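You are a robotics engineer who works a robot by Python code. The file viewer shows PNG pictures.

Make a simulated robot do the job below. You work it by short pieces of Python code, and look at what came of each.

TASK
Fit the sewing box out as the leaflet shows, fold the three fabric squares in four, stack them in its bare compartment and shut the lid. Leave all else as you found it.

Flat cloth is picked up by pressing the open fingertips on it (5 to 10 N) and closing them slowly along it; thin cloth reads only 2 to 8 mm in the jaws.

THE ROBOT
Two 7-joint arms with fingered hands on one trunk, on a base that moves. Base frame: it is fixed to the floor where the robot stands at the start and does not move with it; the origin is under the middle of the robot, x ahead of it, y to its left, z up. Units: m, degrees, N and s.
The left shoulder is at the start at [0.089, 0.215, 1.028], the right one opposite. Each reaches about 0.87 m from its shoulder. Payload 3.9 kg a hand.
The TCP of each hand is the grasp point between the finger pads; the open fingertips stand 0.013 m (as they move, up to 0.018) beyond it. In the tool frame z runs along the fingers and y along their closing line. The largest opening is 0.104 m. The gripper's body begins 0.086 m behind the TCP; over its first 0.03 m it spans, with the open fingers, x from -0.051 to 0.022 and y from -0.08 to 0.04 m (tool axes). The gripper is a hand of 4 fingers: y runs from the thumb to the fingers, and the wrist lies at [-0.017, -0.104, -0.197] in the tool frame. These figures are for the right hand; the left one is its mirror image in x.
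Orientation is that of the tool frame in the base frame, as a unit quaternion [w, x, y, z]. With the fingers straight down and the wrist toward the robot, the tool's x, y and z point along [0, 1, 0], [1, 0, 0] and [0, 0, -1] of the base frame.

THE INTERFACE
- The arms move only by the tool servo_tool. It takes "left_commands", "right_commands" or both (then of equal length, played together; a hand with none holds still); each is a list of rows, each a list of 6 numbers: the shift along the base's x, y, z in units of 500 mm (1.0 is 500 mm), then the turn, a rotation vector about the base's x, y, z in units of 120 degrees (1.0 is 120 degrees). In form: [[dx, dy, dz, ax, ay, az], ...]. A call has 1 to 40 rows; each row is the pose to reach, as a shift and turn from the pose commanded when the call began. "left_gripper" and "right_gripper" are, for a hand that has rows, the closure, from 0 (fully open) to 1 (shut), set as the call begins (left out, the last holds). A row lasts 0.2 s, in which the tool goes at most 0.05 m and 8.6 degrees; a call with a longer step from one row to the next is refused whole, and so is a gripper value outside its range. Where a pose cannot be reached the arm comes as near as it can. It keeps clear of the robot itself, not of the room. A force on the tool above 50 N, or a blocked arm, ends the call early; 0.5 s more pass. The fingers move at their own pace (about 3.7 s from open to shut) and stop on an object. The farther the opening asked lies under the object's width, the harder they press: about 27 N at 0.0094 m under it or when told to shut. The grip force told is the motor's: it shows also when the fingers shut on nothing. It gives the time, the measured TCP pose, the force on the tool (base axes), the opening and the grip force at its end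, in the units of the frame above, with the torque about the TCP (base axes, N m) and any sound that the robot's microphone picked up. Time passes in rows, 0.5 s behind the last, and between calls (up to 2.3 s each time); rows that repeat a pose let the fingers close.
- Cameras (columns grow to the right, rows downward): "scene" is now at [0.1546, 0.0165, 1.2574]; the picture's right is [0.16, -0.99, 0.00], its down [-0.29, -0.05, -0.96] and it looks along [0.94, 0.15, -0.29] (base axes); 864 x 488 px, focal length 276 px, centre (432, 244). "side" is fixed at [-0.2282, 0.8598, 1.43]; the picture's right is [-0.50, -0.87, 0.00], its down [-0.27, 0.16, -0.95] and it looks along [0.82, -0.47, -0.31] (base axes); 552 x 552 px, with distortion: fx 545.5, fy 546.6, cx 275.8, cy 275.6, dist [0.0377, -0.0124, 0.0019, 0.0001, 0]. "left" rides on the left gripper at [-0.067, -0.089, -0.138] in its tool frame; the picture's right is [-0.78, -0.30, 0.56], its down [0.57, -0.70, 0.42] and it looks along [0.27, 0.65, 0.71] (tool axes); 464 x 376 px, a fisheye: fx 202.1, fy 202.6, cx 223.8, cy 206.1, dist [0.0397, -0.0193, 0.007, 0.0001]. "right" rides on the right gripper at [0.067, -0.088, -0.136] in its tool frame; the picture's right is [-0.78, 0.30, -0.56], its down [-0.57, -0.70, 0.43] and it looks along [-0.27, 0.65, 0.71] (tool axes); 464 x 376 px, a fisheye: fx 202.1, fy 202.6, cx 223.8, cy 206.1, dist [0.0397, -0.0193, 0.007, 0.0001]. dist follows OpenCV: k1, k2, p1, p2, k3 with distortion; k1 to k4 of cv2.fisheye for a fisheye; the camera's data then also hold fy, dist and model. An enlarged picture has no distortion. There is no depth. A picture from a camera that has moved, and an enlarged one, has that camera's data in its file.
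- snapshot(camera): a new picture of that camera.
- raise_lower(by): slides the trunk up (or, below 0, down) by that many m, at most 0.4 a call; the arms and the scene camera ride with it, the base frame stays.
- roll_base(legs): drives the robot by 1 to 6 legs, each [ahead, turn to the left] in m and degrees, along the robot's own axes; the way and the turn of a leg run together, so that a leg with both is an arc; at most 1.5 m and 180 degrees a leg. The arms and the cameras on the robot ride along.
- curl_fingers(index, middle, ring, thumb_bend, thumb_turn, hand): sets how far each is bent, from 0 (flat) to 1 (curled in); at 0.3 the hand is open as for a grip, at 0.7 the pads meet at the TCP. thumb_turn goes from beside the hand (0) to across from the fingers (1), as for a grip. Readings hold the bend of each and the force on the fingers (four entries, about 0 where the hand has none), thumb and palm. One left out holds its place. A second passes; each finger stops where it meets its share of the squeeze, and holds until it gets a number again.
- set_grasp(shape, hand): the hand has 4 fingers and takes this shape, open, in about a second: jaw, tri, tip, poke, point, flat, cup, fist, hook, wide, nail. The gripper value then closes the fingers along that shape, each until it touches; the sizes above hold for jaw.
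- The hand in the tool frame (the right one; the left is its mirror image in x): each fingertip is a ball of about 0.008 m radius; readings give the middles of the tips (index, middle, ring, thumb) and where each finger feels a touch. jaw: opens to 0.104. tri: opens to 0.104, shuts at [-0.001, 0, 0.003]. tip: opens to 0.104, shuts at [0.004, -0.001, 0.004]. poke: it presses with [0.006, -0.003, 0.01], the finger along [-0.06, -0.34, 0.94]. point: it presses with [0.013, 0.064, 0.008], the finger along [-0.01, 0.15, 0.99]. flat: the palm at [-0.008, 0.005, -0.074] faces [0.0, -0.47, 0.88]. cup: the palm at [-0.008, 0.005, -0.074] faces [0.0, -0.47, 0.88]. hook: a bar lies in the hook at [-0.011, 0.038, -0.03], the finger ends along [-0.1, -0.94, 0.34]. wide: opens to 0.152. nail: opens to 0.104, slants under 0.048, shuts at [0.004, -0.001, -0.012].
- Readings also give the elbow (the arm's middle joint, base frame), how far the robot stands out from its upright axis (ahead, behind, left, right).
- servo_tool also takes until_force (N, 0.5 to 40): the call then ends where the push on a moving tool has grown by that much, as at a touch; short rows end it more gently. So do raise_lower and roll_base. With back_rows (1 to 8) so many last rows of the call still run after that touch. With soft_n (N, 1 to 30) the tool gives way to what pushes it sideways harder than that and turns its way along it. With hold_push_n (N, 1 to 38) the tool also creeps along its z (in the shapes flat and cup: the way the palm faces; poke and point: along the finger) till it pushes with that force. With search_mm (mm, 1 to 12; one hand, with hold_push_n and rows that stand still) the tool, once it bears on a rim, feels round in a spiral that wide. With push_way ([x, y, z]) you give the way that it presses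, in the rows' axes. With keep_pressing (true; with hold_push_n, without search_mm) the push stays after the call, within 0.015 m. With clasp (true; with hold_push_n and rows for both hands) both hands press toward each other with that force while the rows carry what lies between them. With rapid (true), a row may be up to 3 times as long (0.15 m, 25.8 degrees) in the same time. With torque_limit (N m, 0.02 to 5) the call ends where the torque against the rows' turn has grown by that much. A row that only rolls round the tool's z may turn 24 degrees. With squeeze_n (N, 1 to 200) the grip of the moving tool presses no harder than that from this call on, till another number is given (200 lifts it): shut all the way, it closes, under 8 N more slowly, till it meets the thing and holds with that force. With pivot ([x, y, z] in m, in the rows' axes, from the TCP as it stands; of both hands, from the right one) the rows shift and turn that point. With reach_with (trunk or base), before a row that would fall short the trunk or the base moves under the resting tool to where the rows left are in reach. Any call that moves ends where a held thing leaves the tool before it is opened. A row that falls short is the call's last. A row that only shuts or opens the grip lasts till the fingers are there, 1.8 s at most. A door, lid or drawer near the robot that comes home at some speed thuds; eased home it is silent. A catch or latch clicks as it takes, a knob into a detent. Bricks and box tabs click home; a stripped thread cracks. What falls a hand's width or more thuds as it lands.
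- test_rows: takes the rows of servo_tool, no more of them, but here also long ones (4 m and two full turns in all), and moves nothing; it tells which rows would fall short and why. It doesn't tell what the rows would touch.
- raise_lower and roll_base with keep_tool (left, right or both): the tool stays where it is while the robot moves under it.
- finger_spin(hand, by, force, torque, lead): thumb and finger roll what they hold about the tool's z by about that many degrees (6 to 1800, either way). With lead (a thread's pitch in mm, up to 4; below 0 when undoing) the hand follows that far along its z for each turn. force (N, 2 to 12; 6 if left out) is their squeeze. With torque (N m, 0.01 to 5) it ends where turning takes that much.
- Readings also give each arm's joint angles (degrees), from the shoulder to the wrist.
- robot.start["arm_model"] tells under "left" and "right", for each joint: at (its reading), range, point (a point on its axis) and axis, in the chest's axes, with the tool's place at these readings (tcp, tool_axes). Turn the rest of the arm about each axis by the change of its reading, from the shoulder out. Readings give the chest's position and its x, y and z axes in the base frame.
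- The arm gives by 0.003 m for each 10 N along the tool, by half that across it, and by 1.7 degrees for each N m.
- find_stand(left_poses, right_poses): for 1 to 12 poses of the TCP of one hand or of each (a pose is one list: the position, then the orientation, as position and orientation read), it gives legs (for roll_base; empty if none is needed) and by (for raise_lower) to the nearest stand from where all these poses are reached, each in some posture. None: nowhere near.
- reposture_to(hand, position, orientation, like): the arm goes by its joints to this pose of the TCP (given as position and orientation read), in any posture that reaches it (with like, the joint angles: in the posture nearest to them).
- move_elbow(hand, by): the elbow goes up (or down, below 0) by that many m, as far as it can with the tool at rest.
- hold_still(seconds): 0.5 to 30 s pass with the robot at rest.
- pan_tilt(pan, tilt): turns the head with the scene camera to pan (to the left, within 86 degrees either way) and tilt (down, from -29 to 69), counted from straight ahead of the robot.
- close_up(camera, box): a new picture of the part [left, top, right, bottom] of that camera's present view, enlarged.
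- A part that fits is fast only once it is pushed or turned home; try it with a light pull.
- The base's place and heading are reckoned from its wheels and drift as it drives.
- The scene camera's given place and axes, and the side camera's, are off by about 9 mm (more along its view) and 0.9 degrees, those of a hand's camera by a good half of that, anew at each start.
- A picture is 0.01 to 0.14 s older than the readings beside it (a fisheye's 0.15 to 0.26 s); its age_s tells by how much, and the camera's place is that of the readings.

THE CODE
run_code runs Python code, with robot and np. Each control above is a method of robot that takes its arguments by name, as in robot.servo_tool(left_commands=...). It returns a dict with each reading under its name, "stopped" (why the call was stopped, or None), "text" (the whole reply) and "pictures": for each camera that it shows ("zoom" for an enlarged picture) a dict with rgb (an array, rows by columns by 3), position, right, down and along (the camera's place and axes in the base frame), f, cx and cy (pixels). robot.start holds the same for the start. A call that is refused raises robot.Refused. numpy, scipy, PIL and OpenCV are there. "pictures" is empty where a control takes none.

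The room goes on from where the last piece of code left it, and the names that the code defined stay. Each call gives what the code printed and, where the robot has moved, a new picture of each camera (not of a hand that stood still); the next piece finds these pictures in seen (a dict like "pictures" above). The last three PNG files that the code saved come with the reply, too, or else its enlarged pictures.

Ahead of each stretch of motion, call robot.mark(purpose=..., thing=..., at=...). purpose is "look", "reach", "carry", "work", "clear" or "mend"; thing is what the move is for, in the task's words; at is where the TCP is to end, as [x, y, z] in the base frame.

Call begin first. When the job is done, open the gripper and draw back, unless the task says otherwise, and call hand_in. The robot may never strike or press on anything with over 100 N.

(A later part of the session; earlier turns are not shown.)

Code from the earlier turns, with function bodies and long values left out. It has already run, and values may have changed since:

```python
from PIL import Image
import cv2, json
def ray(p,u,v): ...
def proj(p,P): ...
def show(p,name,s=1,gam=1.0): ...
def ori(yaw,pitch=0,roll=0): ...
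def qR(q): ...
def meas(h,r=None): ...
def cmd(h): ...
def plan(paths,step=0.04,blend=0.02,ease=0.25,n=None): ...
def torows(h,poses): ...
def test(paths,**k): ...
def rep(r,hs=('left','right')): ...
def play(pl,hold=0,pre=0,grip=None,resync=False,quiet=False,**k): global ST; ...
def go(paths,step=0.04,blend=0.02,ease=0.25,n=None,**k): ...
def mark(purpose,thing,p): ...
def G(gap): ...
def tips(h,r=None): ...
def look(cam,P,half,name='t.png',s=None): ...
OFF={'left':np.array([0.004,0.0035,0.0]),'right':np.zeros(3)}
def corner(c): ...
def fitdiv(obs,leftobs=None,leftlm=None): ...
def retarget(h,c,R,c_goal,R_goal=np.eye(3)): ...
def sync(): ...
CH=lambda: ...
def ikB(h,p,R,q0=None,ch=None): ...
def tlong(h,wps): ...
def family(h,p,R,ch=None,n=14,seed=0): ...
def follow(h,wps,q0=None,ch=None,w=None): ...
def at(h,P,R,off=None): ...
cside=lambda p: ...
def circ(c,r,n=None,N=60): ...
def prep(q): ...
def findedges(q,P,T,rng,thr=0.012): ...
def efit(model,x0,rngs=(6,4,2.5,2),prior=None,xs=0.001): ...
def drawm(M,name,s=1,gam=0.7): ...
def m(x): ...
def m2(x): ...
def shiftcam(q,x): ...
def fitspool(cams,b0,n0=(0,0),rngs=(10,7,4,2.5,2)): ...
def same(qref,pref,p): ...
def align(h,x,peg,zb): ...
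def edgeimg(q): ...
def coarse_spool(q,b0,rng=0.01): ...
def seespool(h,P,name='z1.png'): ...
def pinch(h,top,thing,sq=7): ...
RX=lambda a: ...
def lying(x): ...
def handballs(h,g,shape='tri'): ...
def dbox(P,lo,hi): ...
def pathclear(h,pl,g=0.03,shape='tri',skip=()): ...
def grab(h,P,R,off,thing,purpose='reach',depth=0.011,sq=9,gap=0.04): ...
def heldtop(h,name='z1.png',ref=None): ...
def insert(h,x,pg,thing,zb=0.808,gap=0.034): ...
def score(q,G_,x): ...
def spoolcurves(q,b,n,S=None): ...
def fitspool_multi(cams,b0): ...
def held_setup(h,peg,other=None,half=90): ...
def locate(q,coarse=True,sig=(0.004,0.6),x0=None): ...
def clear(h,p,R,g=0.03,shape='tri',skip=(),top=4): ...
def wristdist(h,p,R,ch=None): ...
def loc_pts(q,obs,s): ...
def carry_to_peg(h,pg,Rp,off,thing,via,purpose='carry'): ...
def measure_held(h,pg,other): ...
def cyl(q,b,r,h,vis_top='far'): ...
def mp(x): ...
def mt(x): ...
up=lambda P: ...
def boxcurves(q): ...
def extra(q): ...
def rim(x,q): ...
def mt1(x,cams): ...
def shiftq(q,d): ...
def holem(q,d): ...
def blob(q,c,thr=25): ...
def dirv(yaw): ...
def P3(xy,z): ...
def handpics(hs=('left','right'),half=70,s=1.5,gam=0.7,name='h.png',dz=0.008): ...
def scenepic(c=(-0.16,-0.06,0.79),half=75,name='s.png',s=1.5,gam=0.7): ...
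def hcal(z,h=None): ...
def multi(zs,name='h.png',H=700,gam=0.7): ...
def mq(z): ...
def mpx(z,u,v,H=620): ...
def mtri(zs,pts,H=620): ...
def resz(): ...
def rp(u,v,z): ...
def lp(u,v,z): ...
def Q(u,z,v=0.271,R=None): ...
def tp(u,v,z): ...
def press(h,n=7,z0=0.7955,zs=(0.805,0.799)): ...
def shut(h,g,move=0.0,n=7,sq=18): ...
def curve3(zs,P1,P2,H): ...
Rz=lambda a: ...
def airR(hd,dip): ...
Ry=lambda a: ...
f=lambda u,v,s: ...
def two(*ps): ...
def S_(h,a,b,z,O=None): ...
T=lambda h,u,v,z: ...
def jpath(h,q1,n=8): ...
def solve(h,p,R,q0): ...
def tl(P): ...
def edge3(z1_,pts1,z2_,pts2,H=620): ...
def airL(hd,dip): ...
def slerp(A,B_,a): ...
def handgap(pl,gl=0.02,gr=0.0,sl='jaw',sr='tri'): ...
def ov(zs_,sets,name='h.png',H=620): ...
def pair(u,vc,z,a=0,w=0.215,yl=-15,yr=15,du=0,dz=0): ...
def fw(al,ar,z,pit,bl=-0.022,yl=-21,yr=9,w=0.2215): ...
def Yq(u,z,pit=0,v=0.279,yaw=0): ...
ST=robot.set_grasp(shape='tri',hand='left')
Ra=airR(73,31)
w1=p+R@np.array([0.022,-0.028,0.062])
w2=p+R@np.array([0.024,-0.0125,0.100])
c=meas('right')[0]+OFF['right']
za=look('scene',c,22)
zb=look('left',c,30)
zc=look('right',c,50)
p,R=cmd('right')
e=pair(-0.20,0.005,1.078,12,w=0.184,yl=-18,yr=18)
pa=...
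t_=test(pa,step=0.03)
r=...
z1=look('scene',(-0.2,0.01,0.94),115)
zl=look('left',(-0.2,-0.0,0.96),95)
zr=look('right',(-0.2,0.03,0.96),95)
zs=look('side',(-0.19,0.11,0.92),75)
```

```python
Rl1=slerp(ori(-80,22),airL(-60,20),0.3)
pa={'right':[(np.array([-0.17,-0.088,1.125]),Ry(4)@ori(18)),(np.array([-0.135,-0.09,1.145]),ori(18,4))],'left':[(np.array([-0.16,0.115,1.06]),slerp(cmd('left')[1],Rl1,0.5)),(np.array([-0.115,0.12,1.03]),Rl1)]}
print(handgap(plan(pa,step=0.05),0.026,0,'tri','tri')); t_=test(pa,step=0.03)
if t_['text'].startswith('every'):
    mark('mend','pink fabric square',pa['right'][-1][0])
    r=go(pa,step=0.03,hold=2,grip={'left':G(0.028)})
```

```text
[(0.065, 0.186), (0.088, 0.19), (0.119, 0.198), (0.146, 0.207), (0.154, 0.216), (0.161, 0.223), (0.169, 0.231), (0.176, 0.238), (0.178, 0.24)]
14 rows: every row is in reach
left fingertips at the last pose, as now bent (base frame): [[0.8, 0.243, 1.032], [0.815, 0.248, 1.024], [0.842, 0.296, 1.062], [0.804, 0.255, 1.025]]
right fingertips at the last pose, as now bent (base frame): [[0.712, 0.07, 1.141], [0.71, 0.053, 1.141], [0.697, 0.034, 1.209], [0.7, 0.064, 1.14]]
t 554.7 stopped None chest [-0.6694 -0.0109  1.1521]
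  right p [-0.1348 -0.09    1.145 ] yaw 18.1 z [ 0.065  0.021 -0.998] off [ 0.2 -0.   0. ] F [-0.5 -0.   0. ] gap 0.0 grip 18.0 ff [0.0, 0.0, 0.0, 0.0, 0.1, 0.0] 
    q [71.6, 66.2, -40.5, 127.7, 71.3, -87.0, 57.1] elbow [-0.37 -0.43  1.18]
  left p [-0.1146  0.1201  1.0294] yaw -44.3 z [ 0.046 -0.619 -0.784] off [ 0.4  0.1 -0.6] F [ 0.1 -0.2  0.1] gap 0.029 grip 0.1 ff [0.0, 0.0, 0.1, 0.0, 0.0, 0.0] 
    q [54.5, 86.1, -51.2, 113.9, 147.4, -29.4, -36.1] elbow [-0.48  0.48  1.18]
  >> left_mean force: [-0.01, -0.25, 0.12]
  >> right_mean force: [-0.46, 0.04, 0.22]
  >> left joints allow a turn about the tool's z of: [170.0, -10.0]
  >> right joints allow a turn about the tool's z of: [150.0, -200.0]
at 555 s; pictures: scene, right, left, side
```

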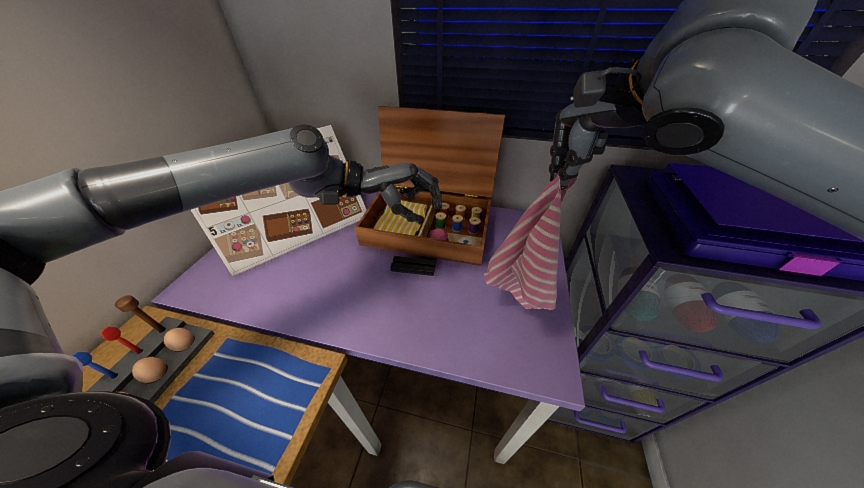

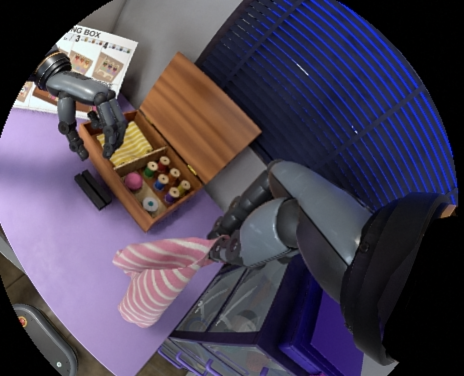

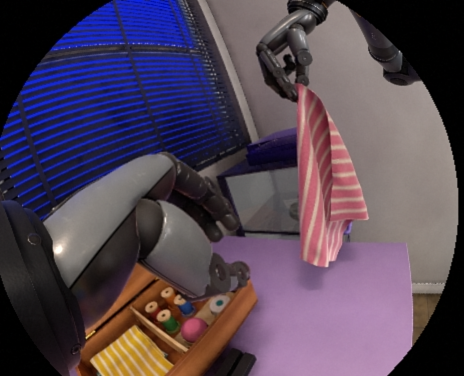

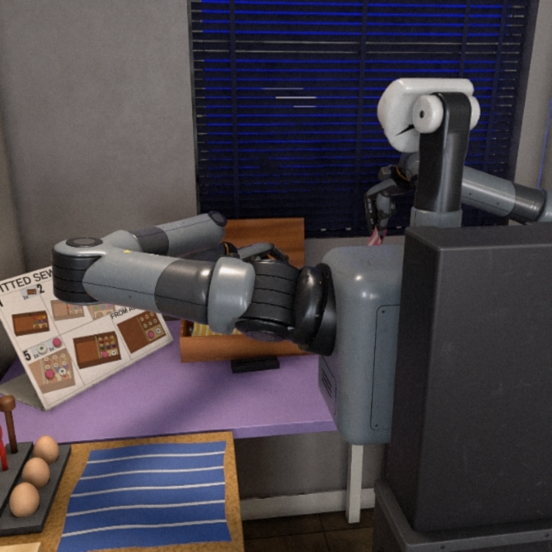

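```python
c=meas('right')[0]+[0.0,0.02,-0.19]
za=look('scene',c,70); zb=look('left',c,95); zc=look('right',c,62); multi([za,zb,zc],'h.png',620,0.6)
```

```text
at 556 s; pictures: h.png
```

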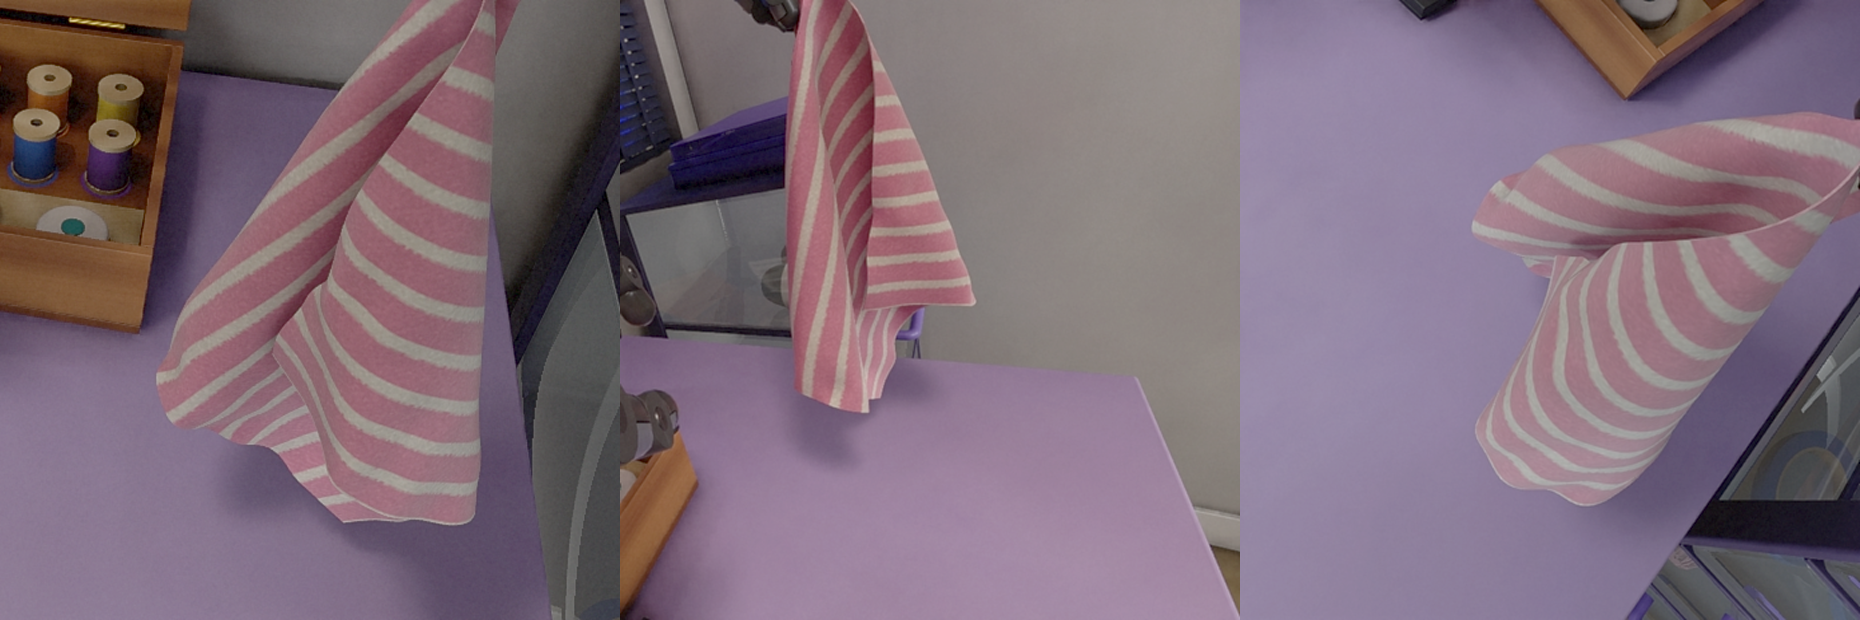

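```python
p0=meas('right')[0]+OFF['right']; print(p0)
for n,pts in dict(F=[(274,352),(866,308),(1556,257)],lobeL=[(158,378),(800,393),(1492,190)],lobeN=[(178,424),(867,412),(1474,232)],C=[(343,522),(880,398),None],near=[(335,485),(974,303),(1478,440)]).items():
    P,e=mtri([za,zb,zc],pts); print(n,P,(P-p0).round(3),np.linalg.norm(P-p0).round(3),e)
c=p0+[-0.01,0.04,-0.21]
za=look('scene',c,30); zb=look('left',c,38); zc=look('right',c,28); multi([za,zb,zc],'h.png',620,0.6)
```

```text
[-0.1328 -0.0937  1.1445]
F [-0.1599 -0.0545  0.952 ] [-0.027  0.039 -0.192] 0.198 [1.4 2.2 3.3]
lobeL [-0.1355 -0.0092  0.9029] [-0.003  0.085 -0.242] 0.256 [ 6.8 13.2  6.9]
lobeN [-0.1596 -0.0202  0.8919] [-0.027  0.074 -0.253] 0.264 [2.2 1.5 3.3]
C [-0.1502 -0.1128  0.8251] [-0.017 -0.019 -0.319] 0.32 [0.2 0.2]
near [-0.2153 -0.0851  0.9386] [-0.083  0.009 -0.206] 0.222 [1.2 2.  2.6]
at 556 s; pictures: h.png
```

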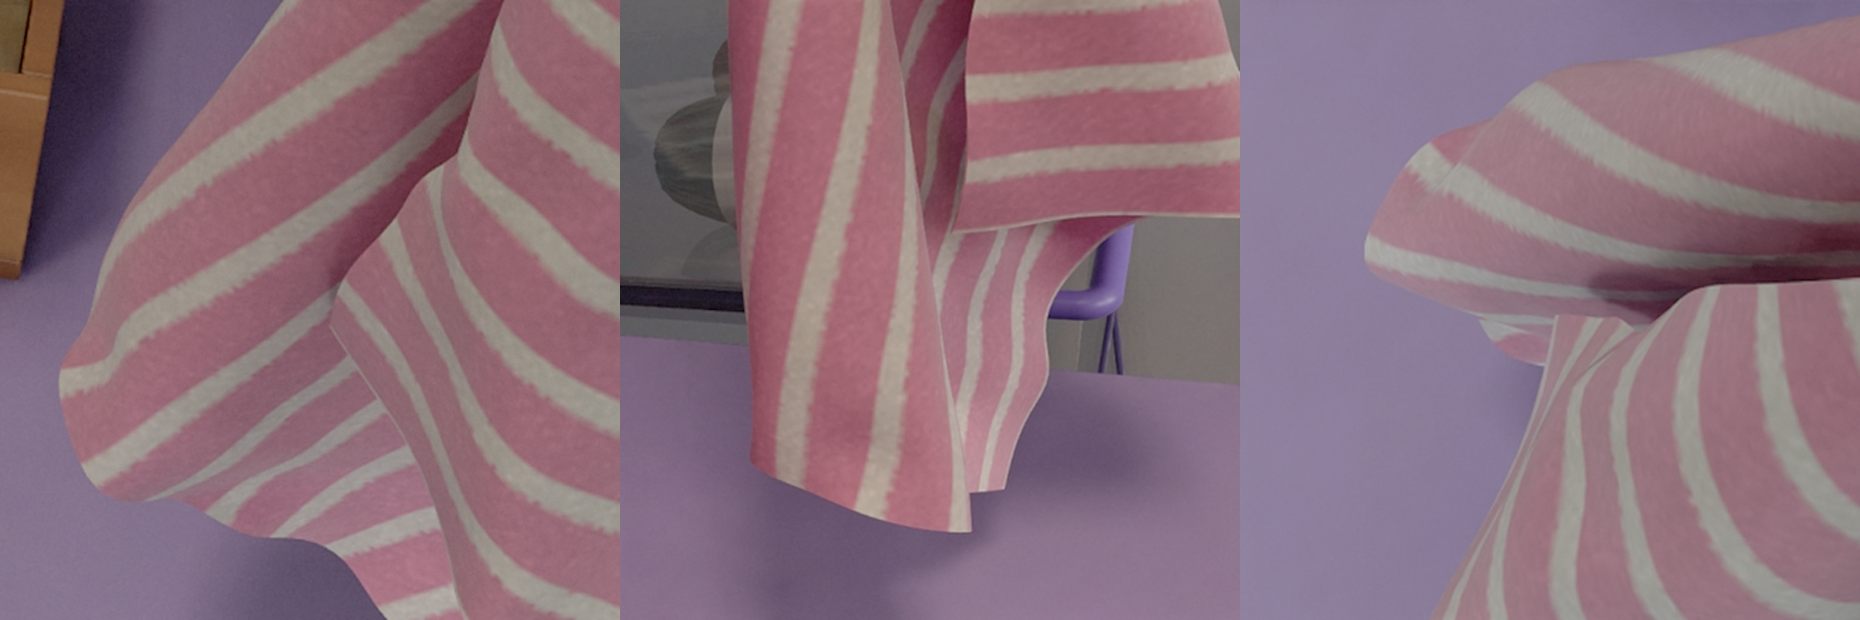

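```python
for yw,pt,ro,pos in [(50,4,-40,(-0.11,-0.09,1.14)),(50,15,-35,(-0.10,-0.09,1.135)),(35,10,-40,(-0.10,-0.10,1.135)),(60,15,-30,(-0.10,-0.09,1.135)),(50,25,-35,(-0.09,-0.09,1.135))]:
    R=ori(yw,pt,ro); q,e,ea=solve('right',pos,R,ST['right_joint angles']); print(yw,pt,ro,R[:,2].round(2),round(wristdist('right',pos,R),3),q.round(0),round(e,3),round(ea,1),tlong('right',[(pos,R)])[:150])
```

```text
50 4 -40 [ 0.53 -0.37 -0.76] 0.346 [ 76.  67. -55. 133.  50. -80.  23.] 0.0 0.0 every row is in reach
50 15 -35 [ 0.58 -0.21 -0.79] 0.332 [ 67.  71. -50. 135.  43. -69.  30.] 0.0 0.0 every row is in reach
35 10 -40 [ 0.48 -0.45 -0.75] 0.346 [ 79.  63. -61. 131.  39. -90.  39.] 0.0 0.0 every row is in reach
60 15 -30 [ 0.55 -0.06 -0.84] 0.349 [ 62.  74. -42. 133.  58. -57.  16.] 0.0 0.0 every row is in reach
50 25 -35 [ 0.66 -0.1  -0.74] 0.317 [ 59.  72. -49. 136.  30. -60.  37.] 0.0 0.0 every row is in reach
at 556 s; pictures: scene, side
```

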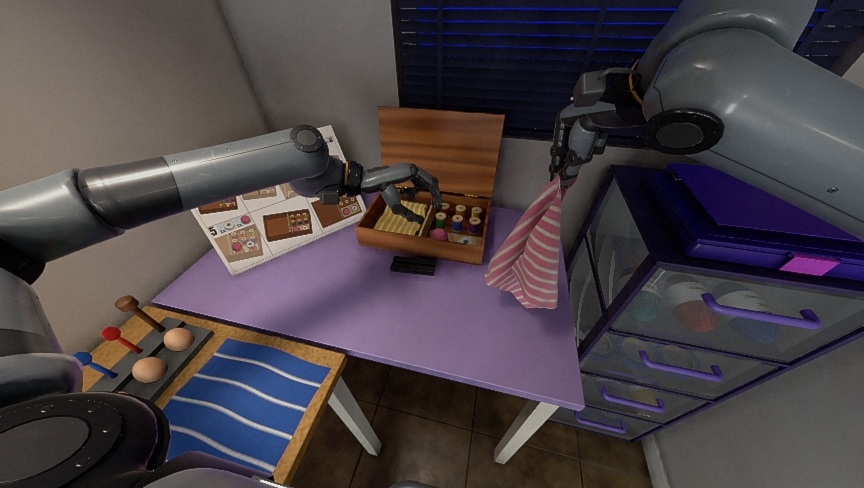

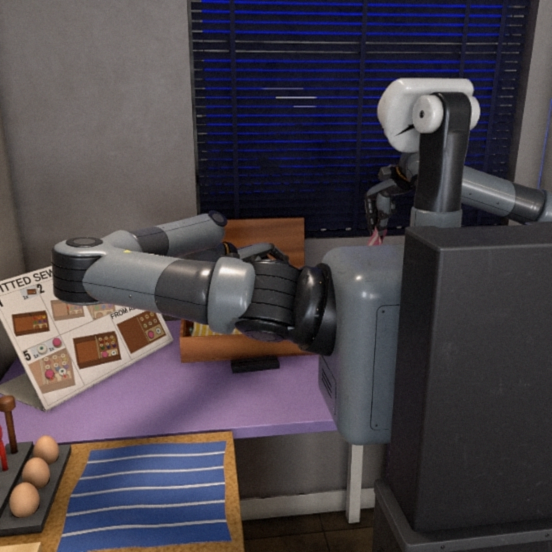

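```python
import inspect
Pc=np.array([-0.145,-0.06,0.97])
zs=[look('scene',Pc,110),look('side',Pc,110),look('left',Pc,150)]
multi(zs,'h.png',620,0.6)
s=robot.snapshot(camera='scene')['pictures']['scene']; Image.fromarray(s['rgb']).resize((1296,732)).save('s.png')
rep(ST)
```

```text
t 554.7 stopped None chest [-0.6694 -0.0109  1.1521]
  left p [-0.1146  0.1201  1.0294] yaw -44.3 z [ 0.046 -0.619 -0.784] off [ 0.4  0.1 -0.6] F [ 0.1 -0.2  0.1] gap 0.029 grip 0.1 ff [0.0, 0.0, 0.1, 0.0, 0.0, 0.0] 
    q [54.5, 86.1, -51.2, 113.9, 147.4, -29.4, -36.1] elbow [-0.48  0.48  1.18]
  right p [-0.1348 -0.09    1.145 ] yaw 18.1 z [ 0.065  0.021 -0.998] off [ 0.2 -0.   0. ] F [-0.5 -0.   0. ] gap 0.0 grip 18.0 ff [0.0, 0.0, 0.0, 0.0, 0.1, 0.0] 
    q [71.6, 66.2, -40.5, 127.7, 71.3, -87.0, 57.1] elbow [-0.37 -0.43  1.18]
  >> left_mean force: [-0.01, -0.25, 0.12]
  >> right_mean force: [-0.46, 0.04, 0.22]
  >> left joints allow a turn about the tool's z of: [170.0, -10.0]
  >> right joints allow a turn about the tool's z of: [150.0, -200.0]
at 556 s; pictures: h.png, s.png
```

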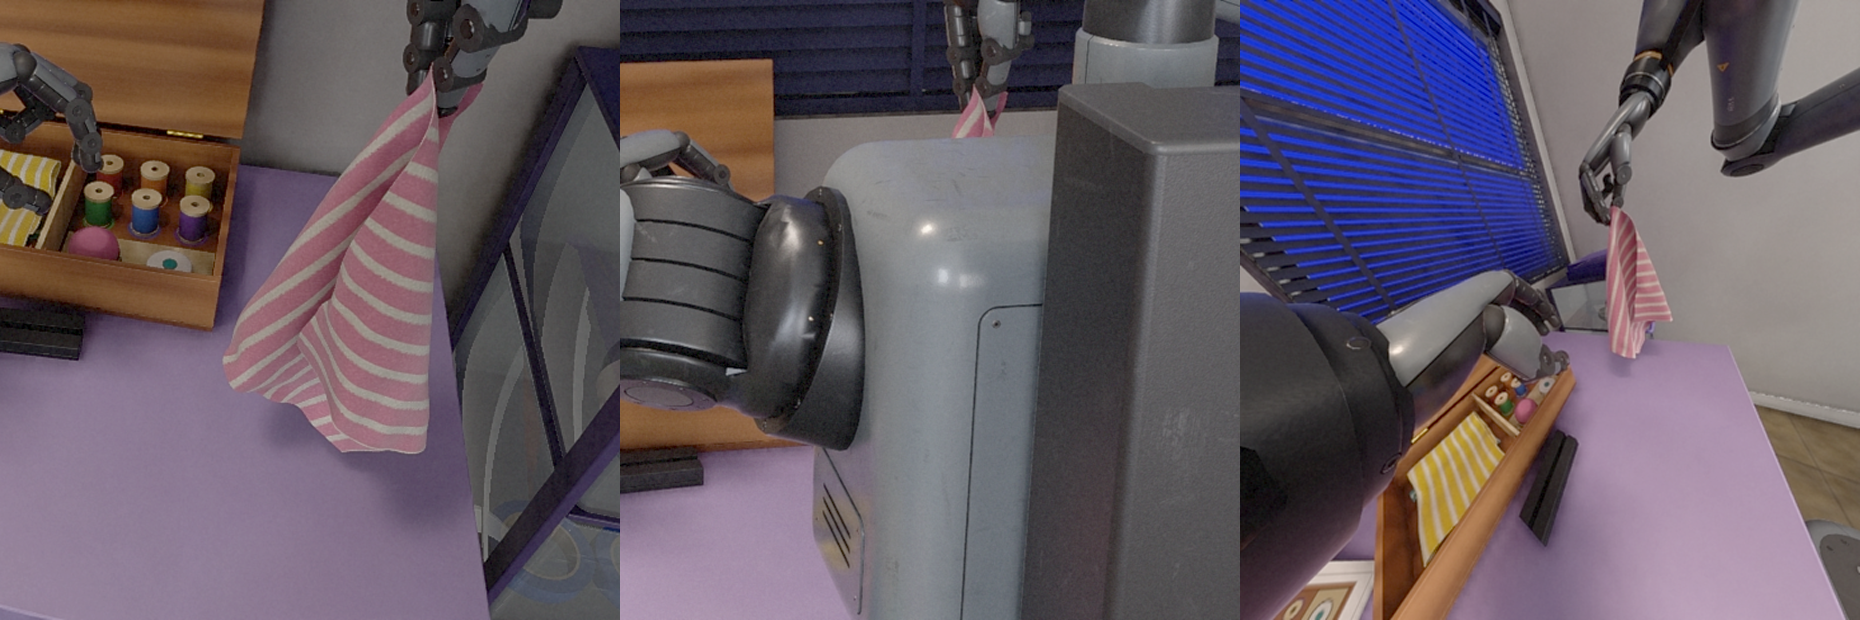

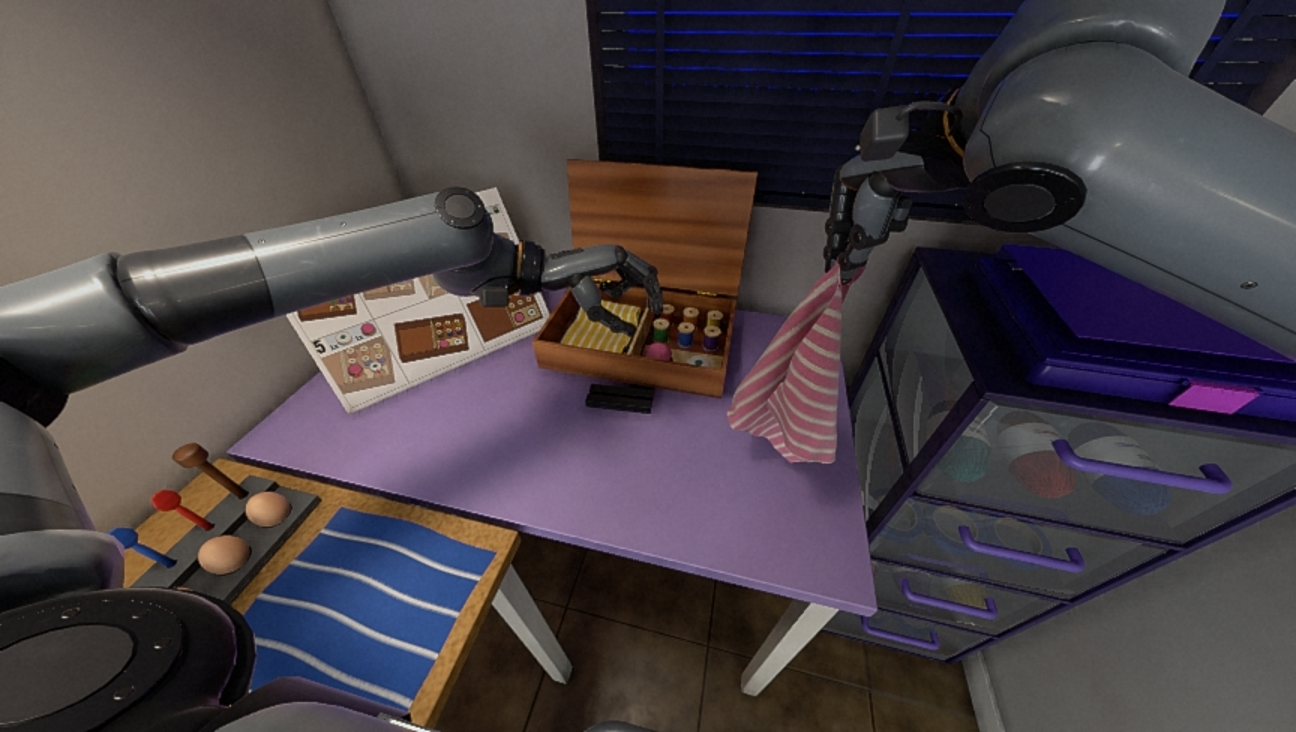

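```python
Pc=np.array([-0.145,-0.07,0.99])
zs=[look('scene',Pc,80),look('left',Pc,62),look('right',Pc,150)]
multi(zs,'h.png',620,0.6)
zs2=zs
```

```text
at 556 s; pictures: h.png
```

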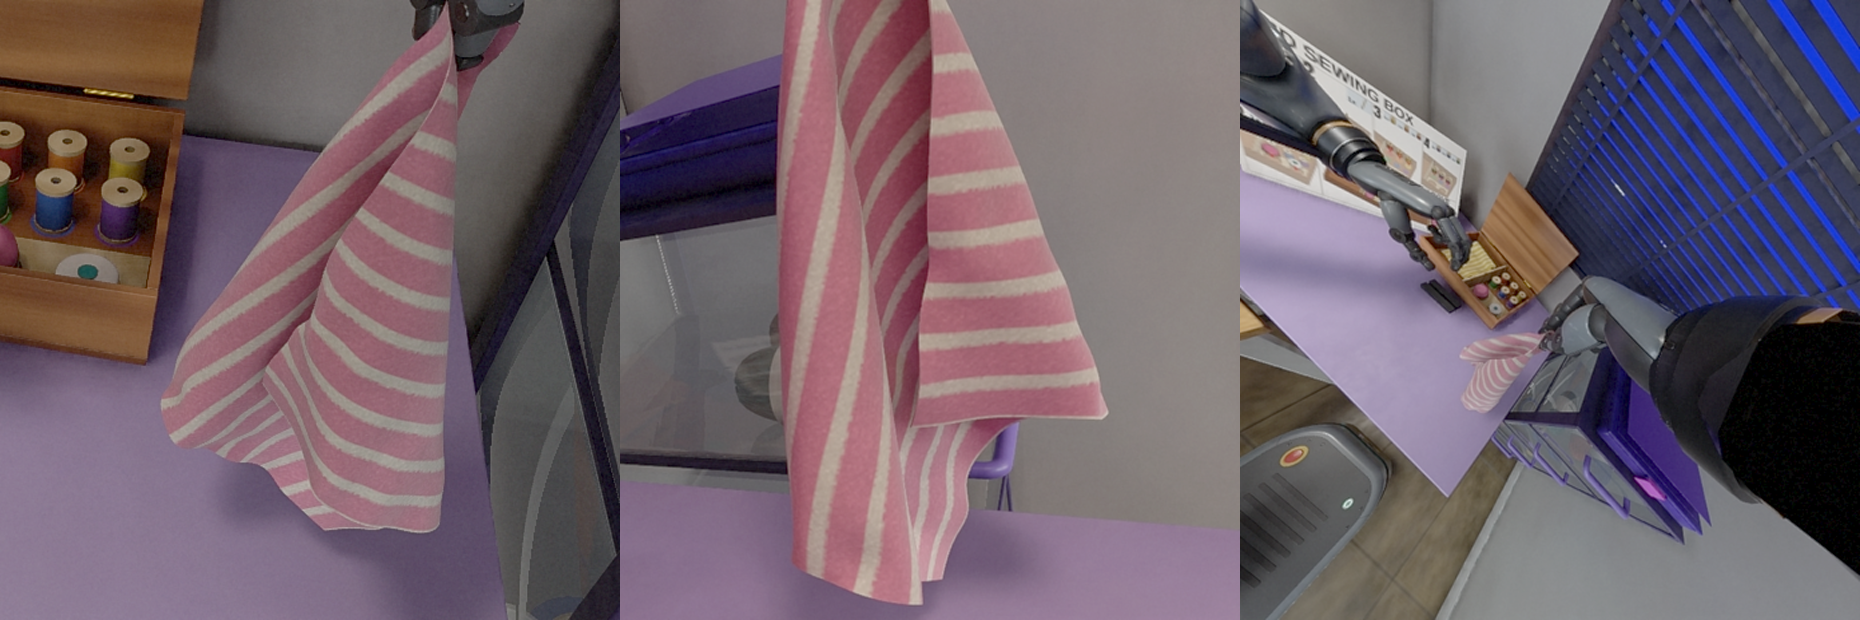

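```python
p=np.array([-0.11,-0.09,1.14]); R=ori(50,4,-40)
pl=plan({'right':[(p,R)],'left':[cmd('left')]},step=0.02)
print(len(pl['right']),handgap(pl,0.029,0,'tri','tri')[-1])
mark('work','pink fabric square',p)
r=play({'right':pl['right']},hold=3)
```

```text
18 (0.156, 0.237)
t 560.6 stopped None chest [-0.6694 -0.0105  1.1537]
  right p [-0.1095 -0.0898  1.1399] yaw 50.1 z [ 0.529 -0.376 -0.761] off [ 0.5  0.2 -0.1] F [-0.5  0.5 -0.3] gap 0.0 grip 17.8 ff [0.1, 0.0, 0.0, 0.0, 0.0, 0.0] 
    q [75.7, 66.6, -54.4, 133.1, 49.3, -80.6, 23.0] elbow [-0.37 -0.43  1.2 ]
  >> left_mean force: [0.07, -0.32, -0.09]
  >> right_mean force: [-0.21, 0.77, -0.51]
  >> right joints allow a turn about the tool's z of: [60.0, -210.0]
at 561 s; pictures: scene, right, side
```

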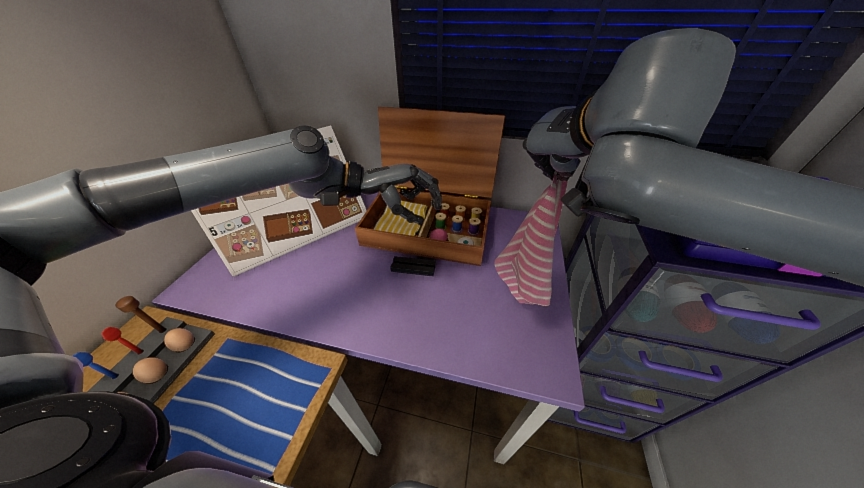

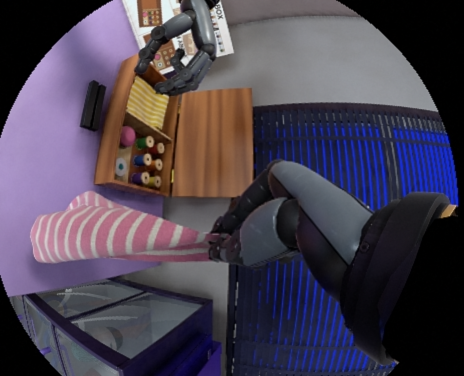

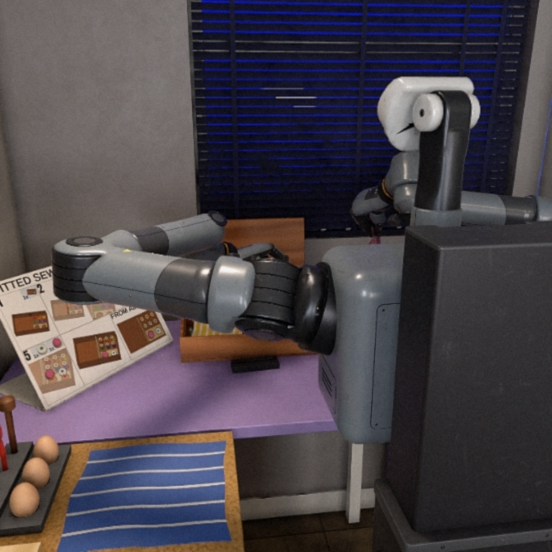

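```python
Pc=np.array([-0.13,-0.07,0.98])
zs=[look('scene',Pc,80),look('left',Pc,70),look('right',Pc,70)]
multi(zs,'h.png',620,0.6)
```

```text
at 563 s; pictures: h.png
```

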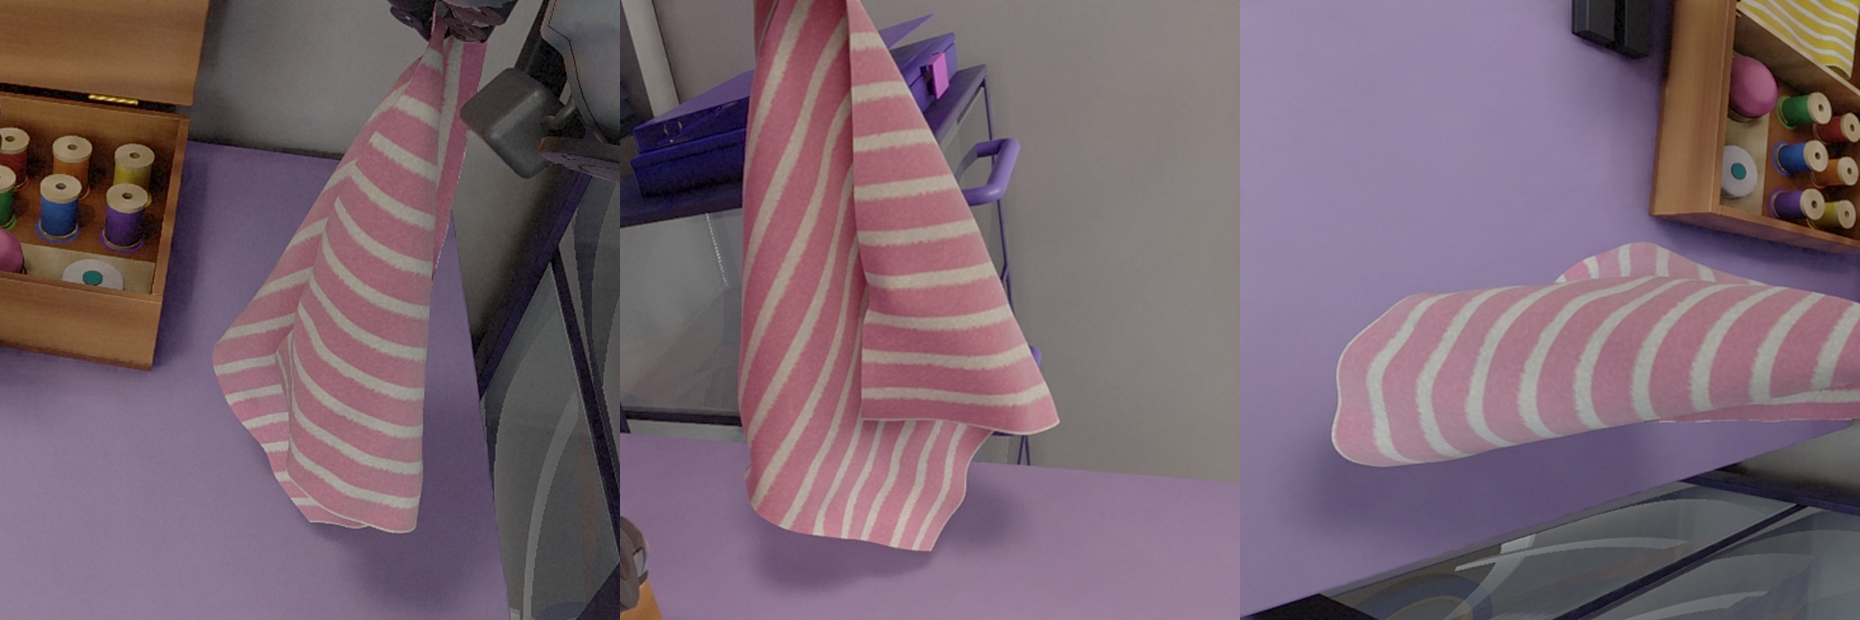

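```python
print('F',mtri(zs,[(277,350),(862,420),None]))
print('opp',mtri(zs,[(310,522),(932,549),None]))
print('fold low',mtri(zs,[(412,530),(1057,425),(1335,440)]))
Fg=mtri(zs,[(277,350),(862,420),None])[0]
z3=[look('scene',Fg,35),look('left',Fg,35),look('right',Fg,35)]
multi(z3,'h.png',620,0.6)
```

```text
F (array([-0.121 , -0.0605,  0.9324]), array([5.1, 5.1]))
opp (array([-0.1333, -0.105 ,  0.8125]), array([0.5, 0.5]))
fold low (array([-0.188 , -0.1323,  0.8886]), array([7.6, 6.9, 5.7]))
at 563 s; pictures: h.png
```

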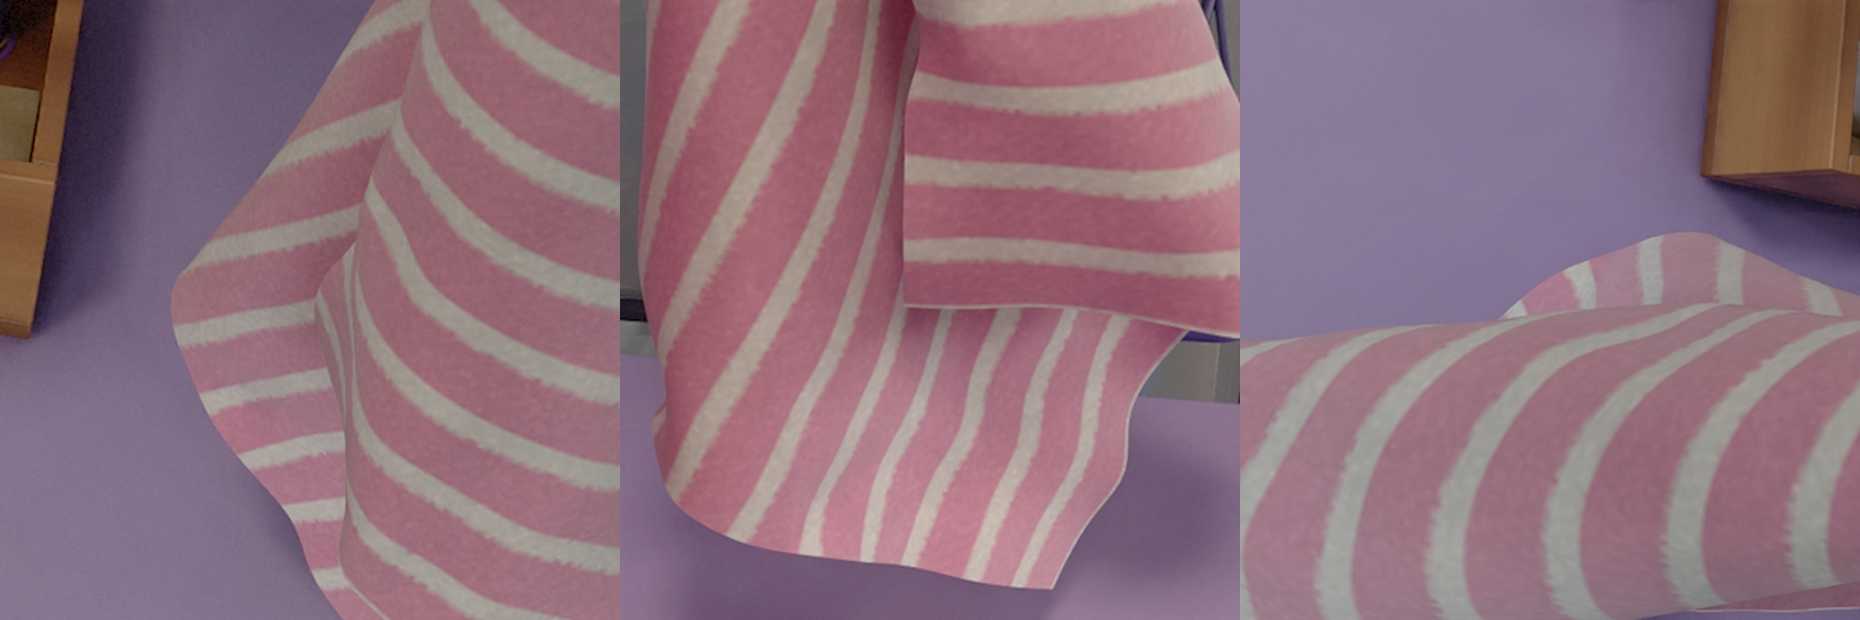

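```python
print('F',mtri(z3,[(316,296),(904,304),None]))
print('hem')
for P,e in edge3(z3[1],[(904,304),(950,307),(1000,306),(1050,305),(1130,316),(1235,335)],z3[0],[(316,296),(325,345),(338,400),(346,450),(342,520),(342,565),(385,618)]): print(P,round(e*1000,1))
print('stripe ends at edge')
for a,b in [((345,262),(904,250)),((353,250),(904,168)),((372,185),(910,85)),((395,120),(917,10))]: print(mtri(z3,[a,b,None]))
print('back hem')
for P,e in edge3(z3[1],[(668,490),(735,540),(812,555),(910,567),(980,580)],z3[0],[(172,290),(176,335),(205,405),(243,460),(290,515),(318,585),(335,618)]): print(P,round(e*1000,1))
print('opp',mtri(zs,[(310,522),(932,549),None]))
print(mq(z3[0])['position'],mq(z3[1])['position'])
```

```text
F (array([-0.1217, -0.0604,  0.9324]), array([4., 4.]))
hem
[-0.1226 -0.0649  0.9261] 0.0
[-0.1315 -0.0672  0.9242] 0.1
[-0.1412 -0.0692  0.9239] 0.0
[-0.1508 -0.0706  0.9238] 0.1
[-0.1653 -0.0712  0.9218] 0.0
[-0.1833 -0.0719  0.918 ] 0.0
stripe ends at edge
(array([-0.1222, -0.0646,  0.9445]), array([4.7, 4.7]))
(array([-0.1281, -0.065 ,  0.9608]), array([0.1, 0.1]))
(array([-0.1316, -0.0643,  0.9822]), array([1.6, 1.6]))
(array([-0.134 , -0.0647,  1.0008]), array([4., 4.]))
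back hem
[-0.0721 -0.0333  0.8866] 3.5
[-0.0826 -0.036   0.8746] 0.0
[-0.0961 -0.0462  0.8643] 0.0
[-0.1088 -0.0722  0.8415] 0.1
[-0.1221 -0.0811  0.8326] 0.1
opp (array([-0.1333, -0.105 ,  0.8125]), array([0.5, 0.5]))
[-0.5403  0.0071  1.358 ] [-0.2213  0.2208  1.1147]
at 563 s; pictures: none, as the robot has not moved
```

```python
q0,q1=mq(z3[0]),mq(z3[1])
def topx(z,P,H=620):
    q=mq(z); u,v=proj(q,np.array(P)); h,w=z['rgb'].shape[:2]; s=H/h
    return np.array([(u-(w-h)//2+.5)*s-.5,(v+.5)*s-.5]).round(0)
# epipolar lines of left-picture points in the scene picture
im=cv2.resize((255*(z3[0]['rgb']/255.)**0.6).astype(np.uint8)[:,(z3[0]['rgb'].shape[1]-z3[0]['rgb'].shape[0])//2:][:,:z3[0]['rgb'].shape[0]],(620,620),interpolation=cv2.INTER_CUBIC).copy()
pts={'F':(904,304),'s1':(904,250),'s2':(904,168),'s3':(910,85),'h7':(668,490),'h6':(735,540),'h5':(812,555),'h4':(868,562),'h3':(910,567)}
for k,a in pts.items():
    d=ray(q1,*mpx(z3[1],*a)); d=d[1] if isinstance(d,tuple) else d
    L=[topx(z3[0],q1['position']+t*d/np.linalg.norm(d)) for t in np.linspace(0.28,0.48,21)]
    cv2.polylines(im,[np.array(L,np.int32)],False,(0,255,0) if k[0]!='h' else (255,255,0),1); cv2.putText(im,k,tuple(int(x) for x in L[4]),0,0.5,(0,0,0),1)
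Image.fromarray(cv2.resize(im,(930,930))).save('h.png')
```

```text
at 563 s; pictures: h.png
```

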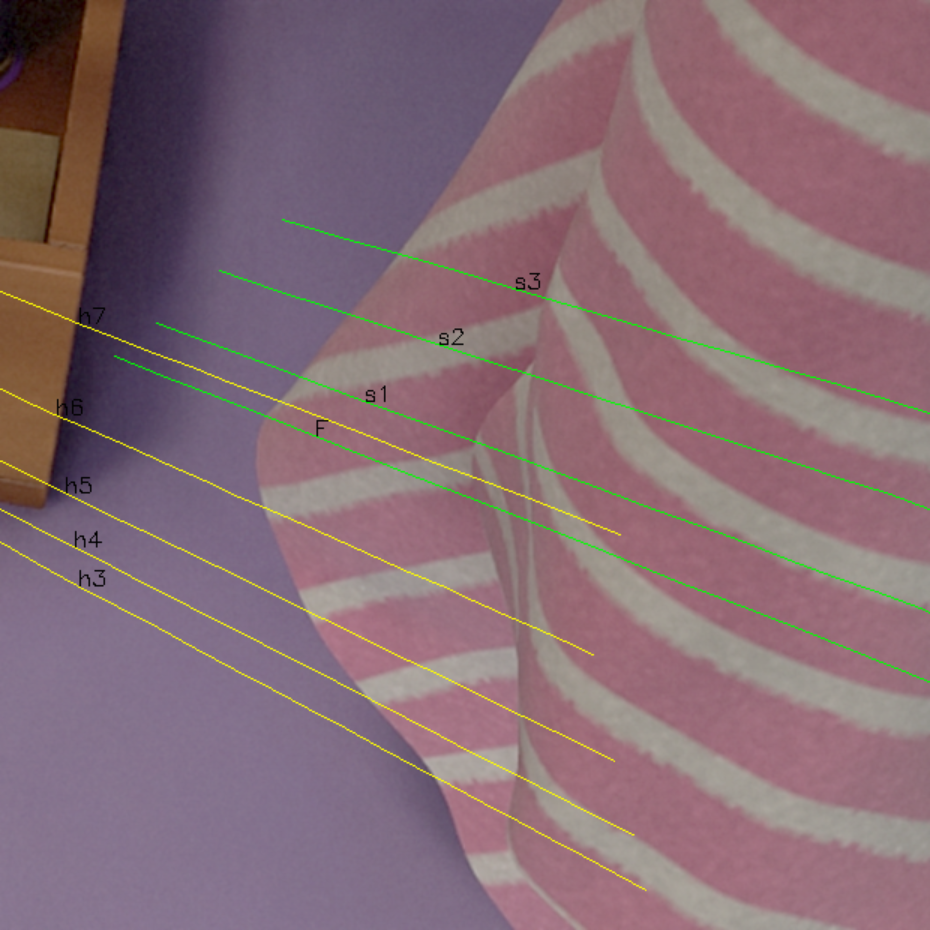

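```python
back=[]
for nm,a,b in [('8',[(662,355),(720,230),(780,100),(812,5)],[(262,172),(330,138),(395,115)]),
               ('7',[(672,485),(740,370),(800,250),(850,110)],[(180,275),(270,240),(358,218)]),
               ('6',[(735,540),(800,430),(850,330),(890,220)],[(175,335),(250,322),(315,312),(345,308)]),
               ('5',[(812,555),(830,490),(870,400),(900,320)],[(203,405),(270,390),(330,380),(360,376)])]:
    o=edge3(z3[1],a,z3[0],b); print(nm,[(P.round(3).tolist(),round(e*1000,1)) for P,e in o]); back+=[P for P,e in o if e<0.002]
for a,b in [((322,333),(904,304)),((316,296),(904,250)),((353,250),(904,168)),((368,198),(910,85))]: print(mtri(z3,[a,b,None]))
```

```text
8 [([-0.068, -0.048, 0.921], np.float64(2.9)), ([-0.09, -0.053, 0.952], np.float64(0.0)), ([-0.105, -0.065, 0.978], np.float64(0.0)), ([-0.117, -0.067, 0.997], np.float64(3.2))]
7 [([-0.069, -0.037, 0.888], np.float64(0.1)), ([-0.089, -0.047, 0.917], np.float64(0.0)), ([-0.104, -0.06, 0.943], np.float64(0.0)), ([-0.122, -0.065, 0.972], np.float64(4.6))]
6 [([-0.083, -0.035, 0.876], np.float64(0.3)), ([-0.1, -0.047, 0.901], np.float64(0.0)), ([-0.111, -0.062, 0.92], np.float64(0.0)), ([-0.124, -0.068, 0.943], np.float64(3.6))]
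5 [([-0.097, -0.045, 0.866], np.float64(0.1)), ([-0.1, -0.056, 0.877], np.float64(0.1)), ([-0.109, -0.069, 0.895], np.float64(0.0)), ([-0.118, -0.077, 0.912], np.float64(1.8))]
(array([-0.1226, -0.0644,  0.9266]), array([0.2, 0.2]))
(array([-0.1265, -0.0602,  0.943 ]), array([0.2, 0.2]))
(array([-0.1281, -0.065 ,  0.9608]), array([0.1, 0.1]))
(array([-0.1325, -0.0642,  0.9811]), array([0.2, 0.2]))
at 563 s; pictures: none, as the robot has not moved
```

```python
def byTip(tip,hd,dip,g,z):
    R=airL(hd,dip); c=np.array([*tip,0])-(g/2+0.008)*R[:,1]-0.003*R[:,2]
    return T('left',c[0],c[1],z),R
g=0.038
w1=byTip((-0.100,-0.010),-105,22,g,0.962); w2=byTip((-0.108,-0.044),-105,18,g,0.948)
pl=plan({'left':[w1,w2],'right':[cmd('right')]},step=0.03)
print(len(pl['left']),min(handgap(pl,g,0,'tri','tri')))
r=robot.test_rows(left_commands=torows('left',pl['left']+[byTip((-0.119,-0.077),-108,18,g,0.9475),byTip((-0.138,-0.072),-135,18,g,0.9475)])); print(r['text'][:600])
print(w2[0],wristdist('left',*w2))
```

```text
15 (0.143, 0.203)
every row is in reach
left fingertips at the last pose, as now bent (base frame): [[0.702, 0.083, 0.954], [0.708, 0.084, 0.935], [0.753, 0.135, 0.935], [0.689, 0.125, 0.947]]
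[-0.1363 -0.0383  0.948 ] 0.42583467952318477
at 563 s; pictures: scene, side
```

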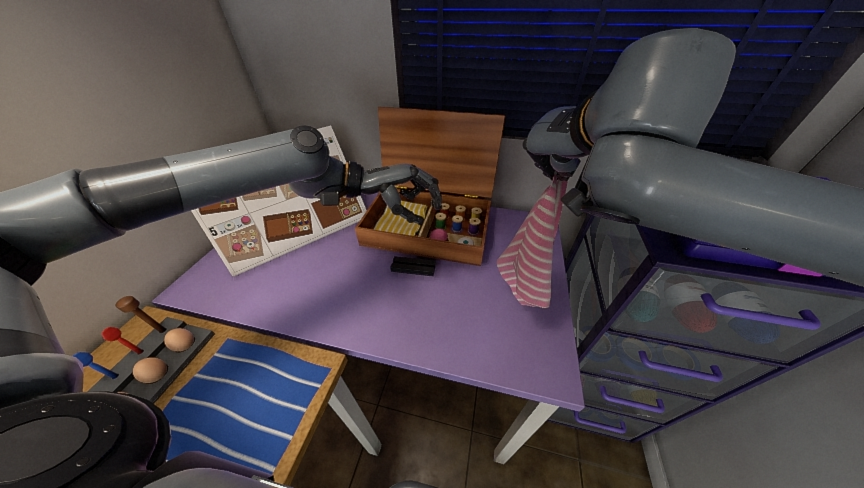

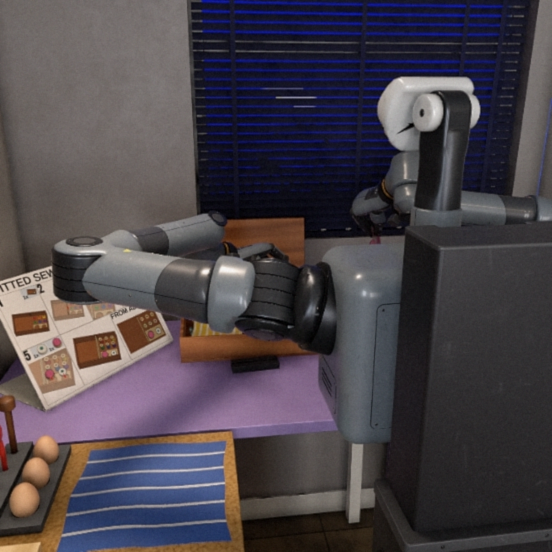

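```python
mark('reach','pink fabric square',byTip((-0.138,-0.072),-135,18,g,0.9475)[0])
r=play({'left':pl['left']},grip={'left':G(g)})
print(tips('left').round(4)+OFF['left'])
```

```text
t 566.1 stopped None chest [-0.6692 -0.0107  1.1524]
  left p [-0.1359 -0.0388  0.9477] yaw -15.1 z [-0.247 -0.919 -0.308] off [ 0.5 -0.6 -0.3] F [0.1 0.5 0.1] gap 0.0367 grip 0.0 ff [0.0, 0.1, 0.0, 0.1, 0.1, 0.1] 
    q [59.4, 63.6, -71.1, 112.5, 141.2, -6.9, 13.9] elbow [-0.4   0.43  1.12]
  >> left joints allow a turn about the tool's z of: [180.0, -170.0]
[[-0.1093 -0.0481  0.952 ]
 [-0.1075 -0.0422  0.9342]
 [-0.124   0.0264  0.9335]
 [-0.1605 -0.0303  0.9442]]
at 566 s; pictures: scene, left, side
```

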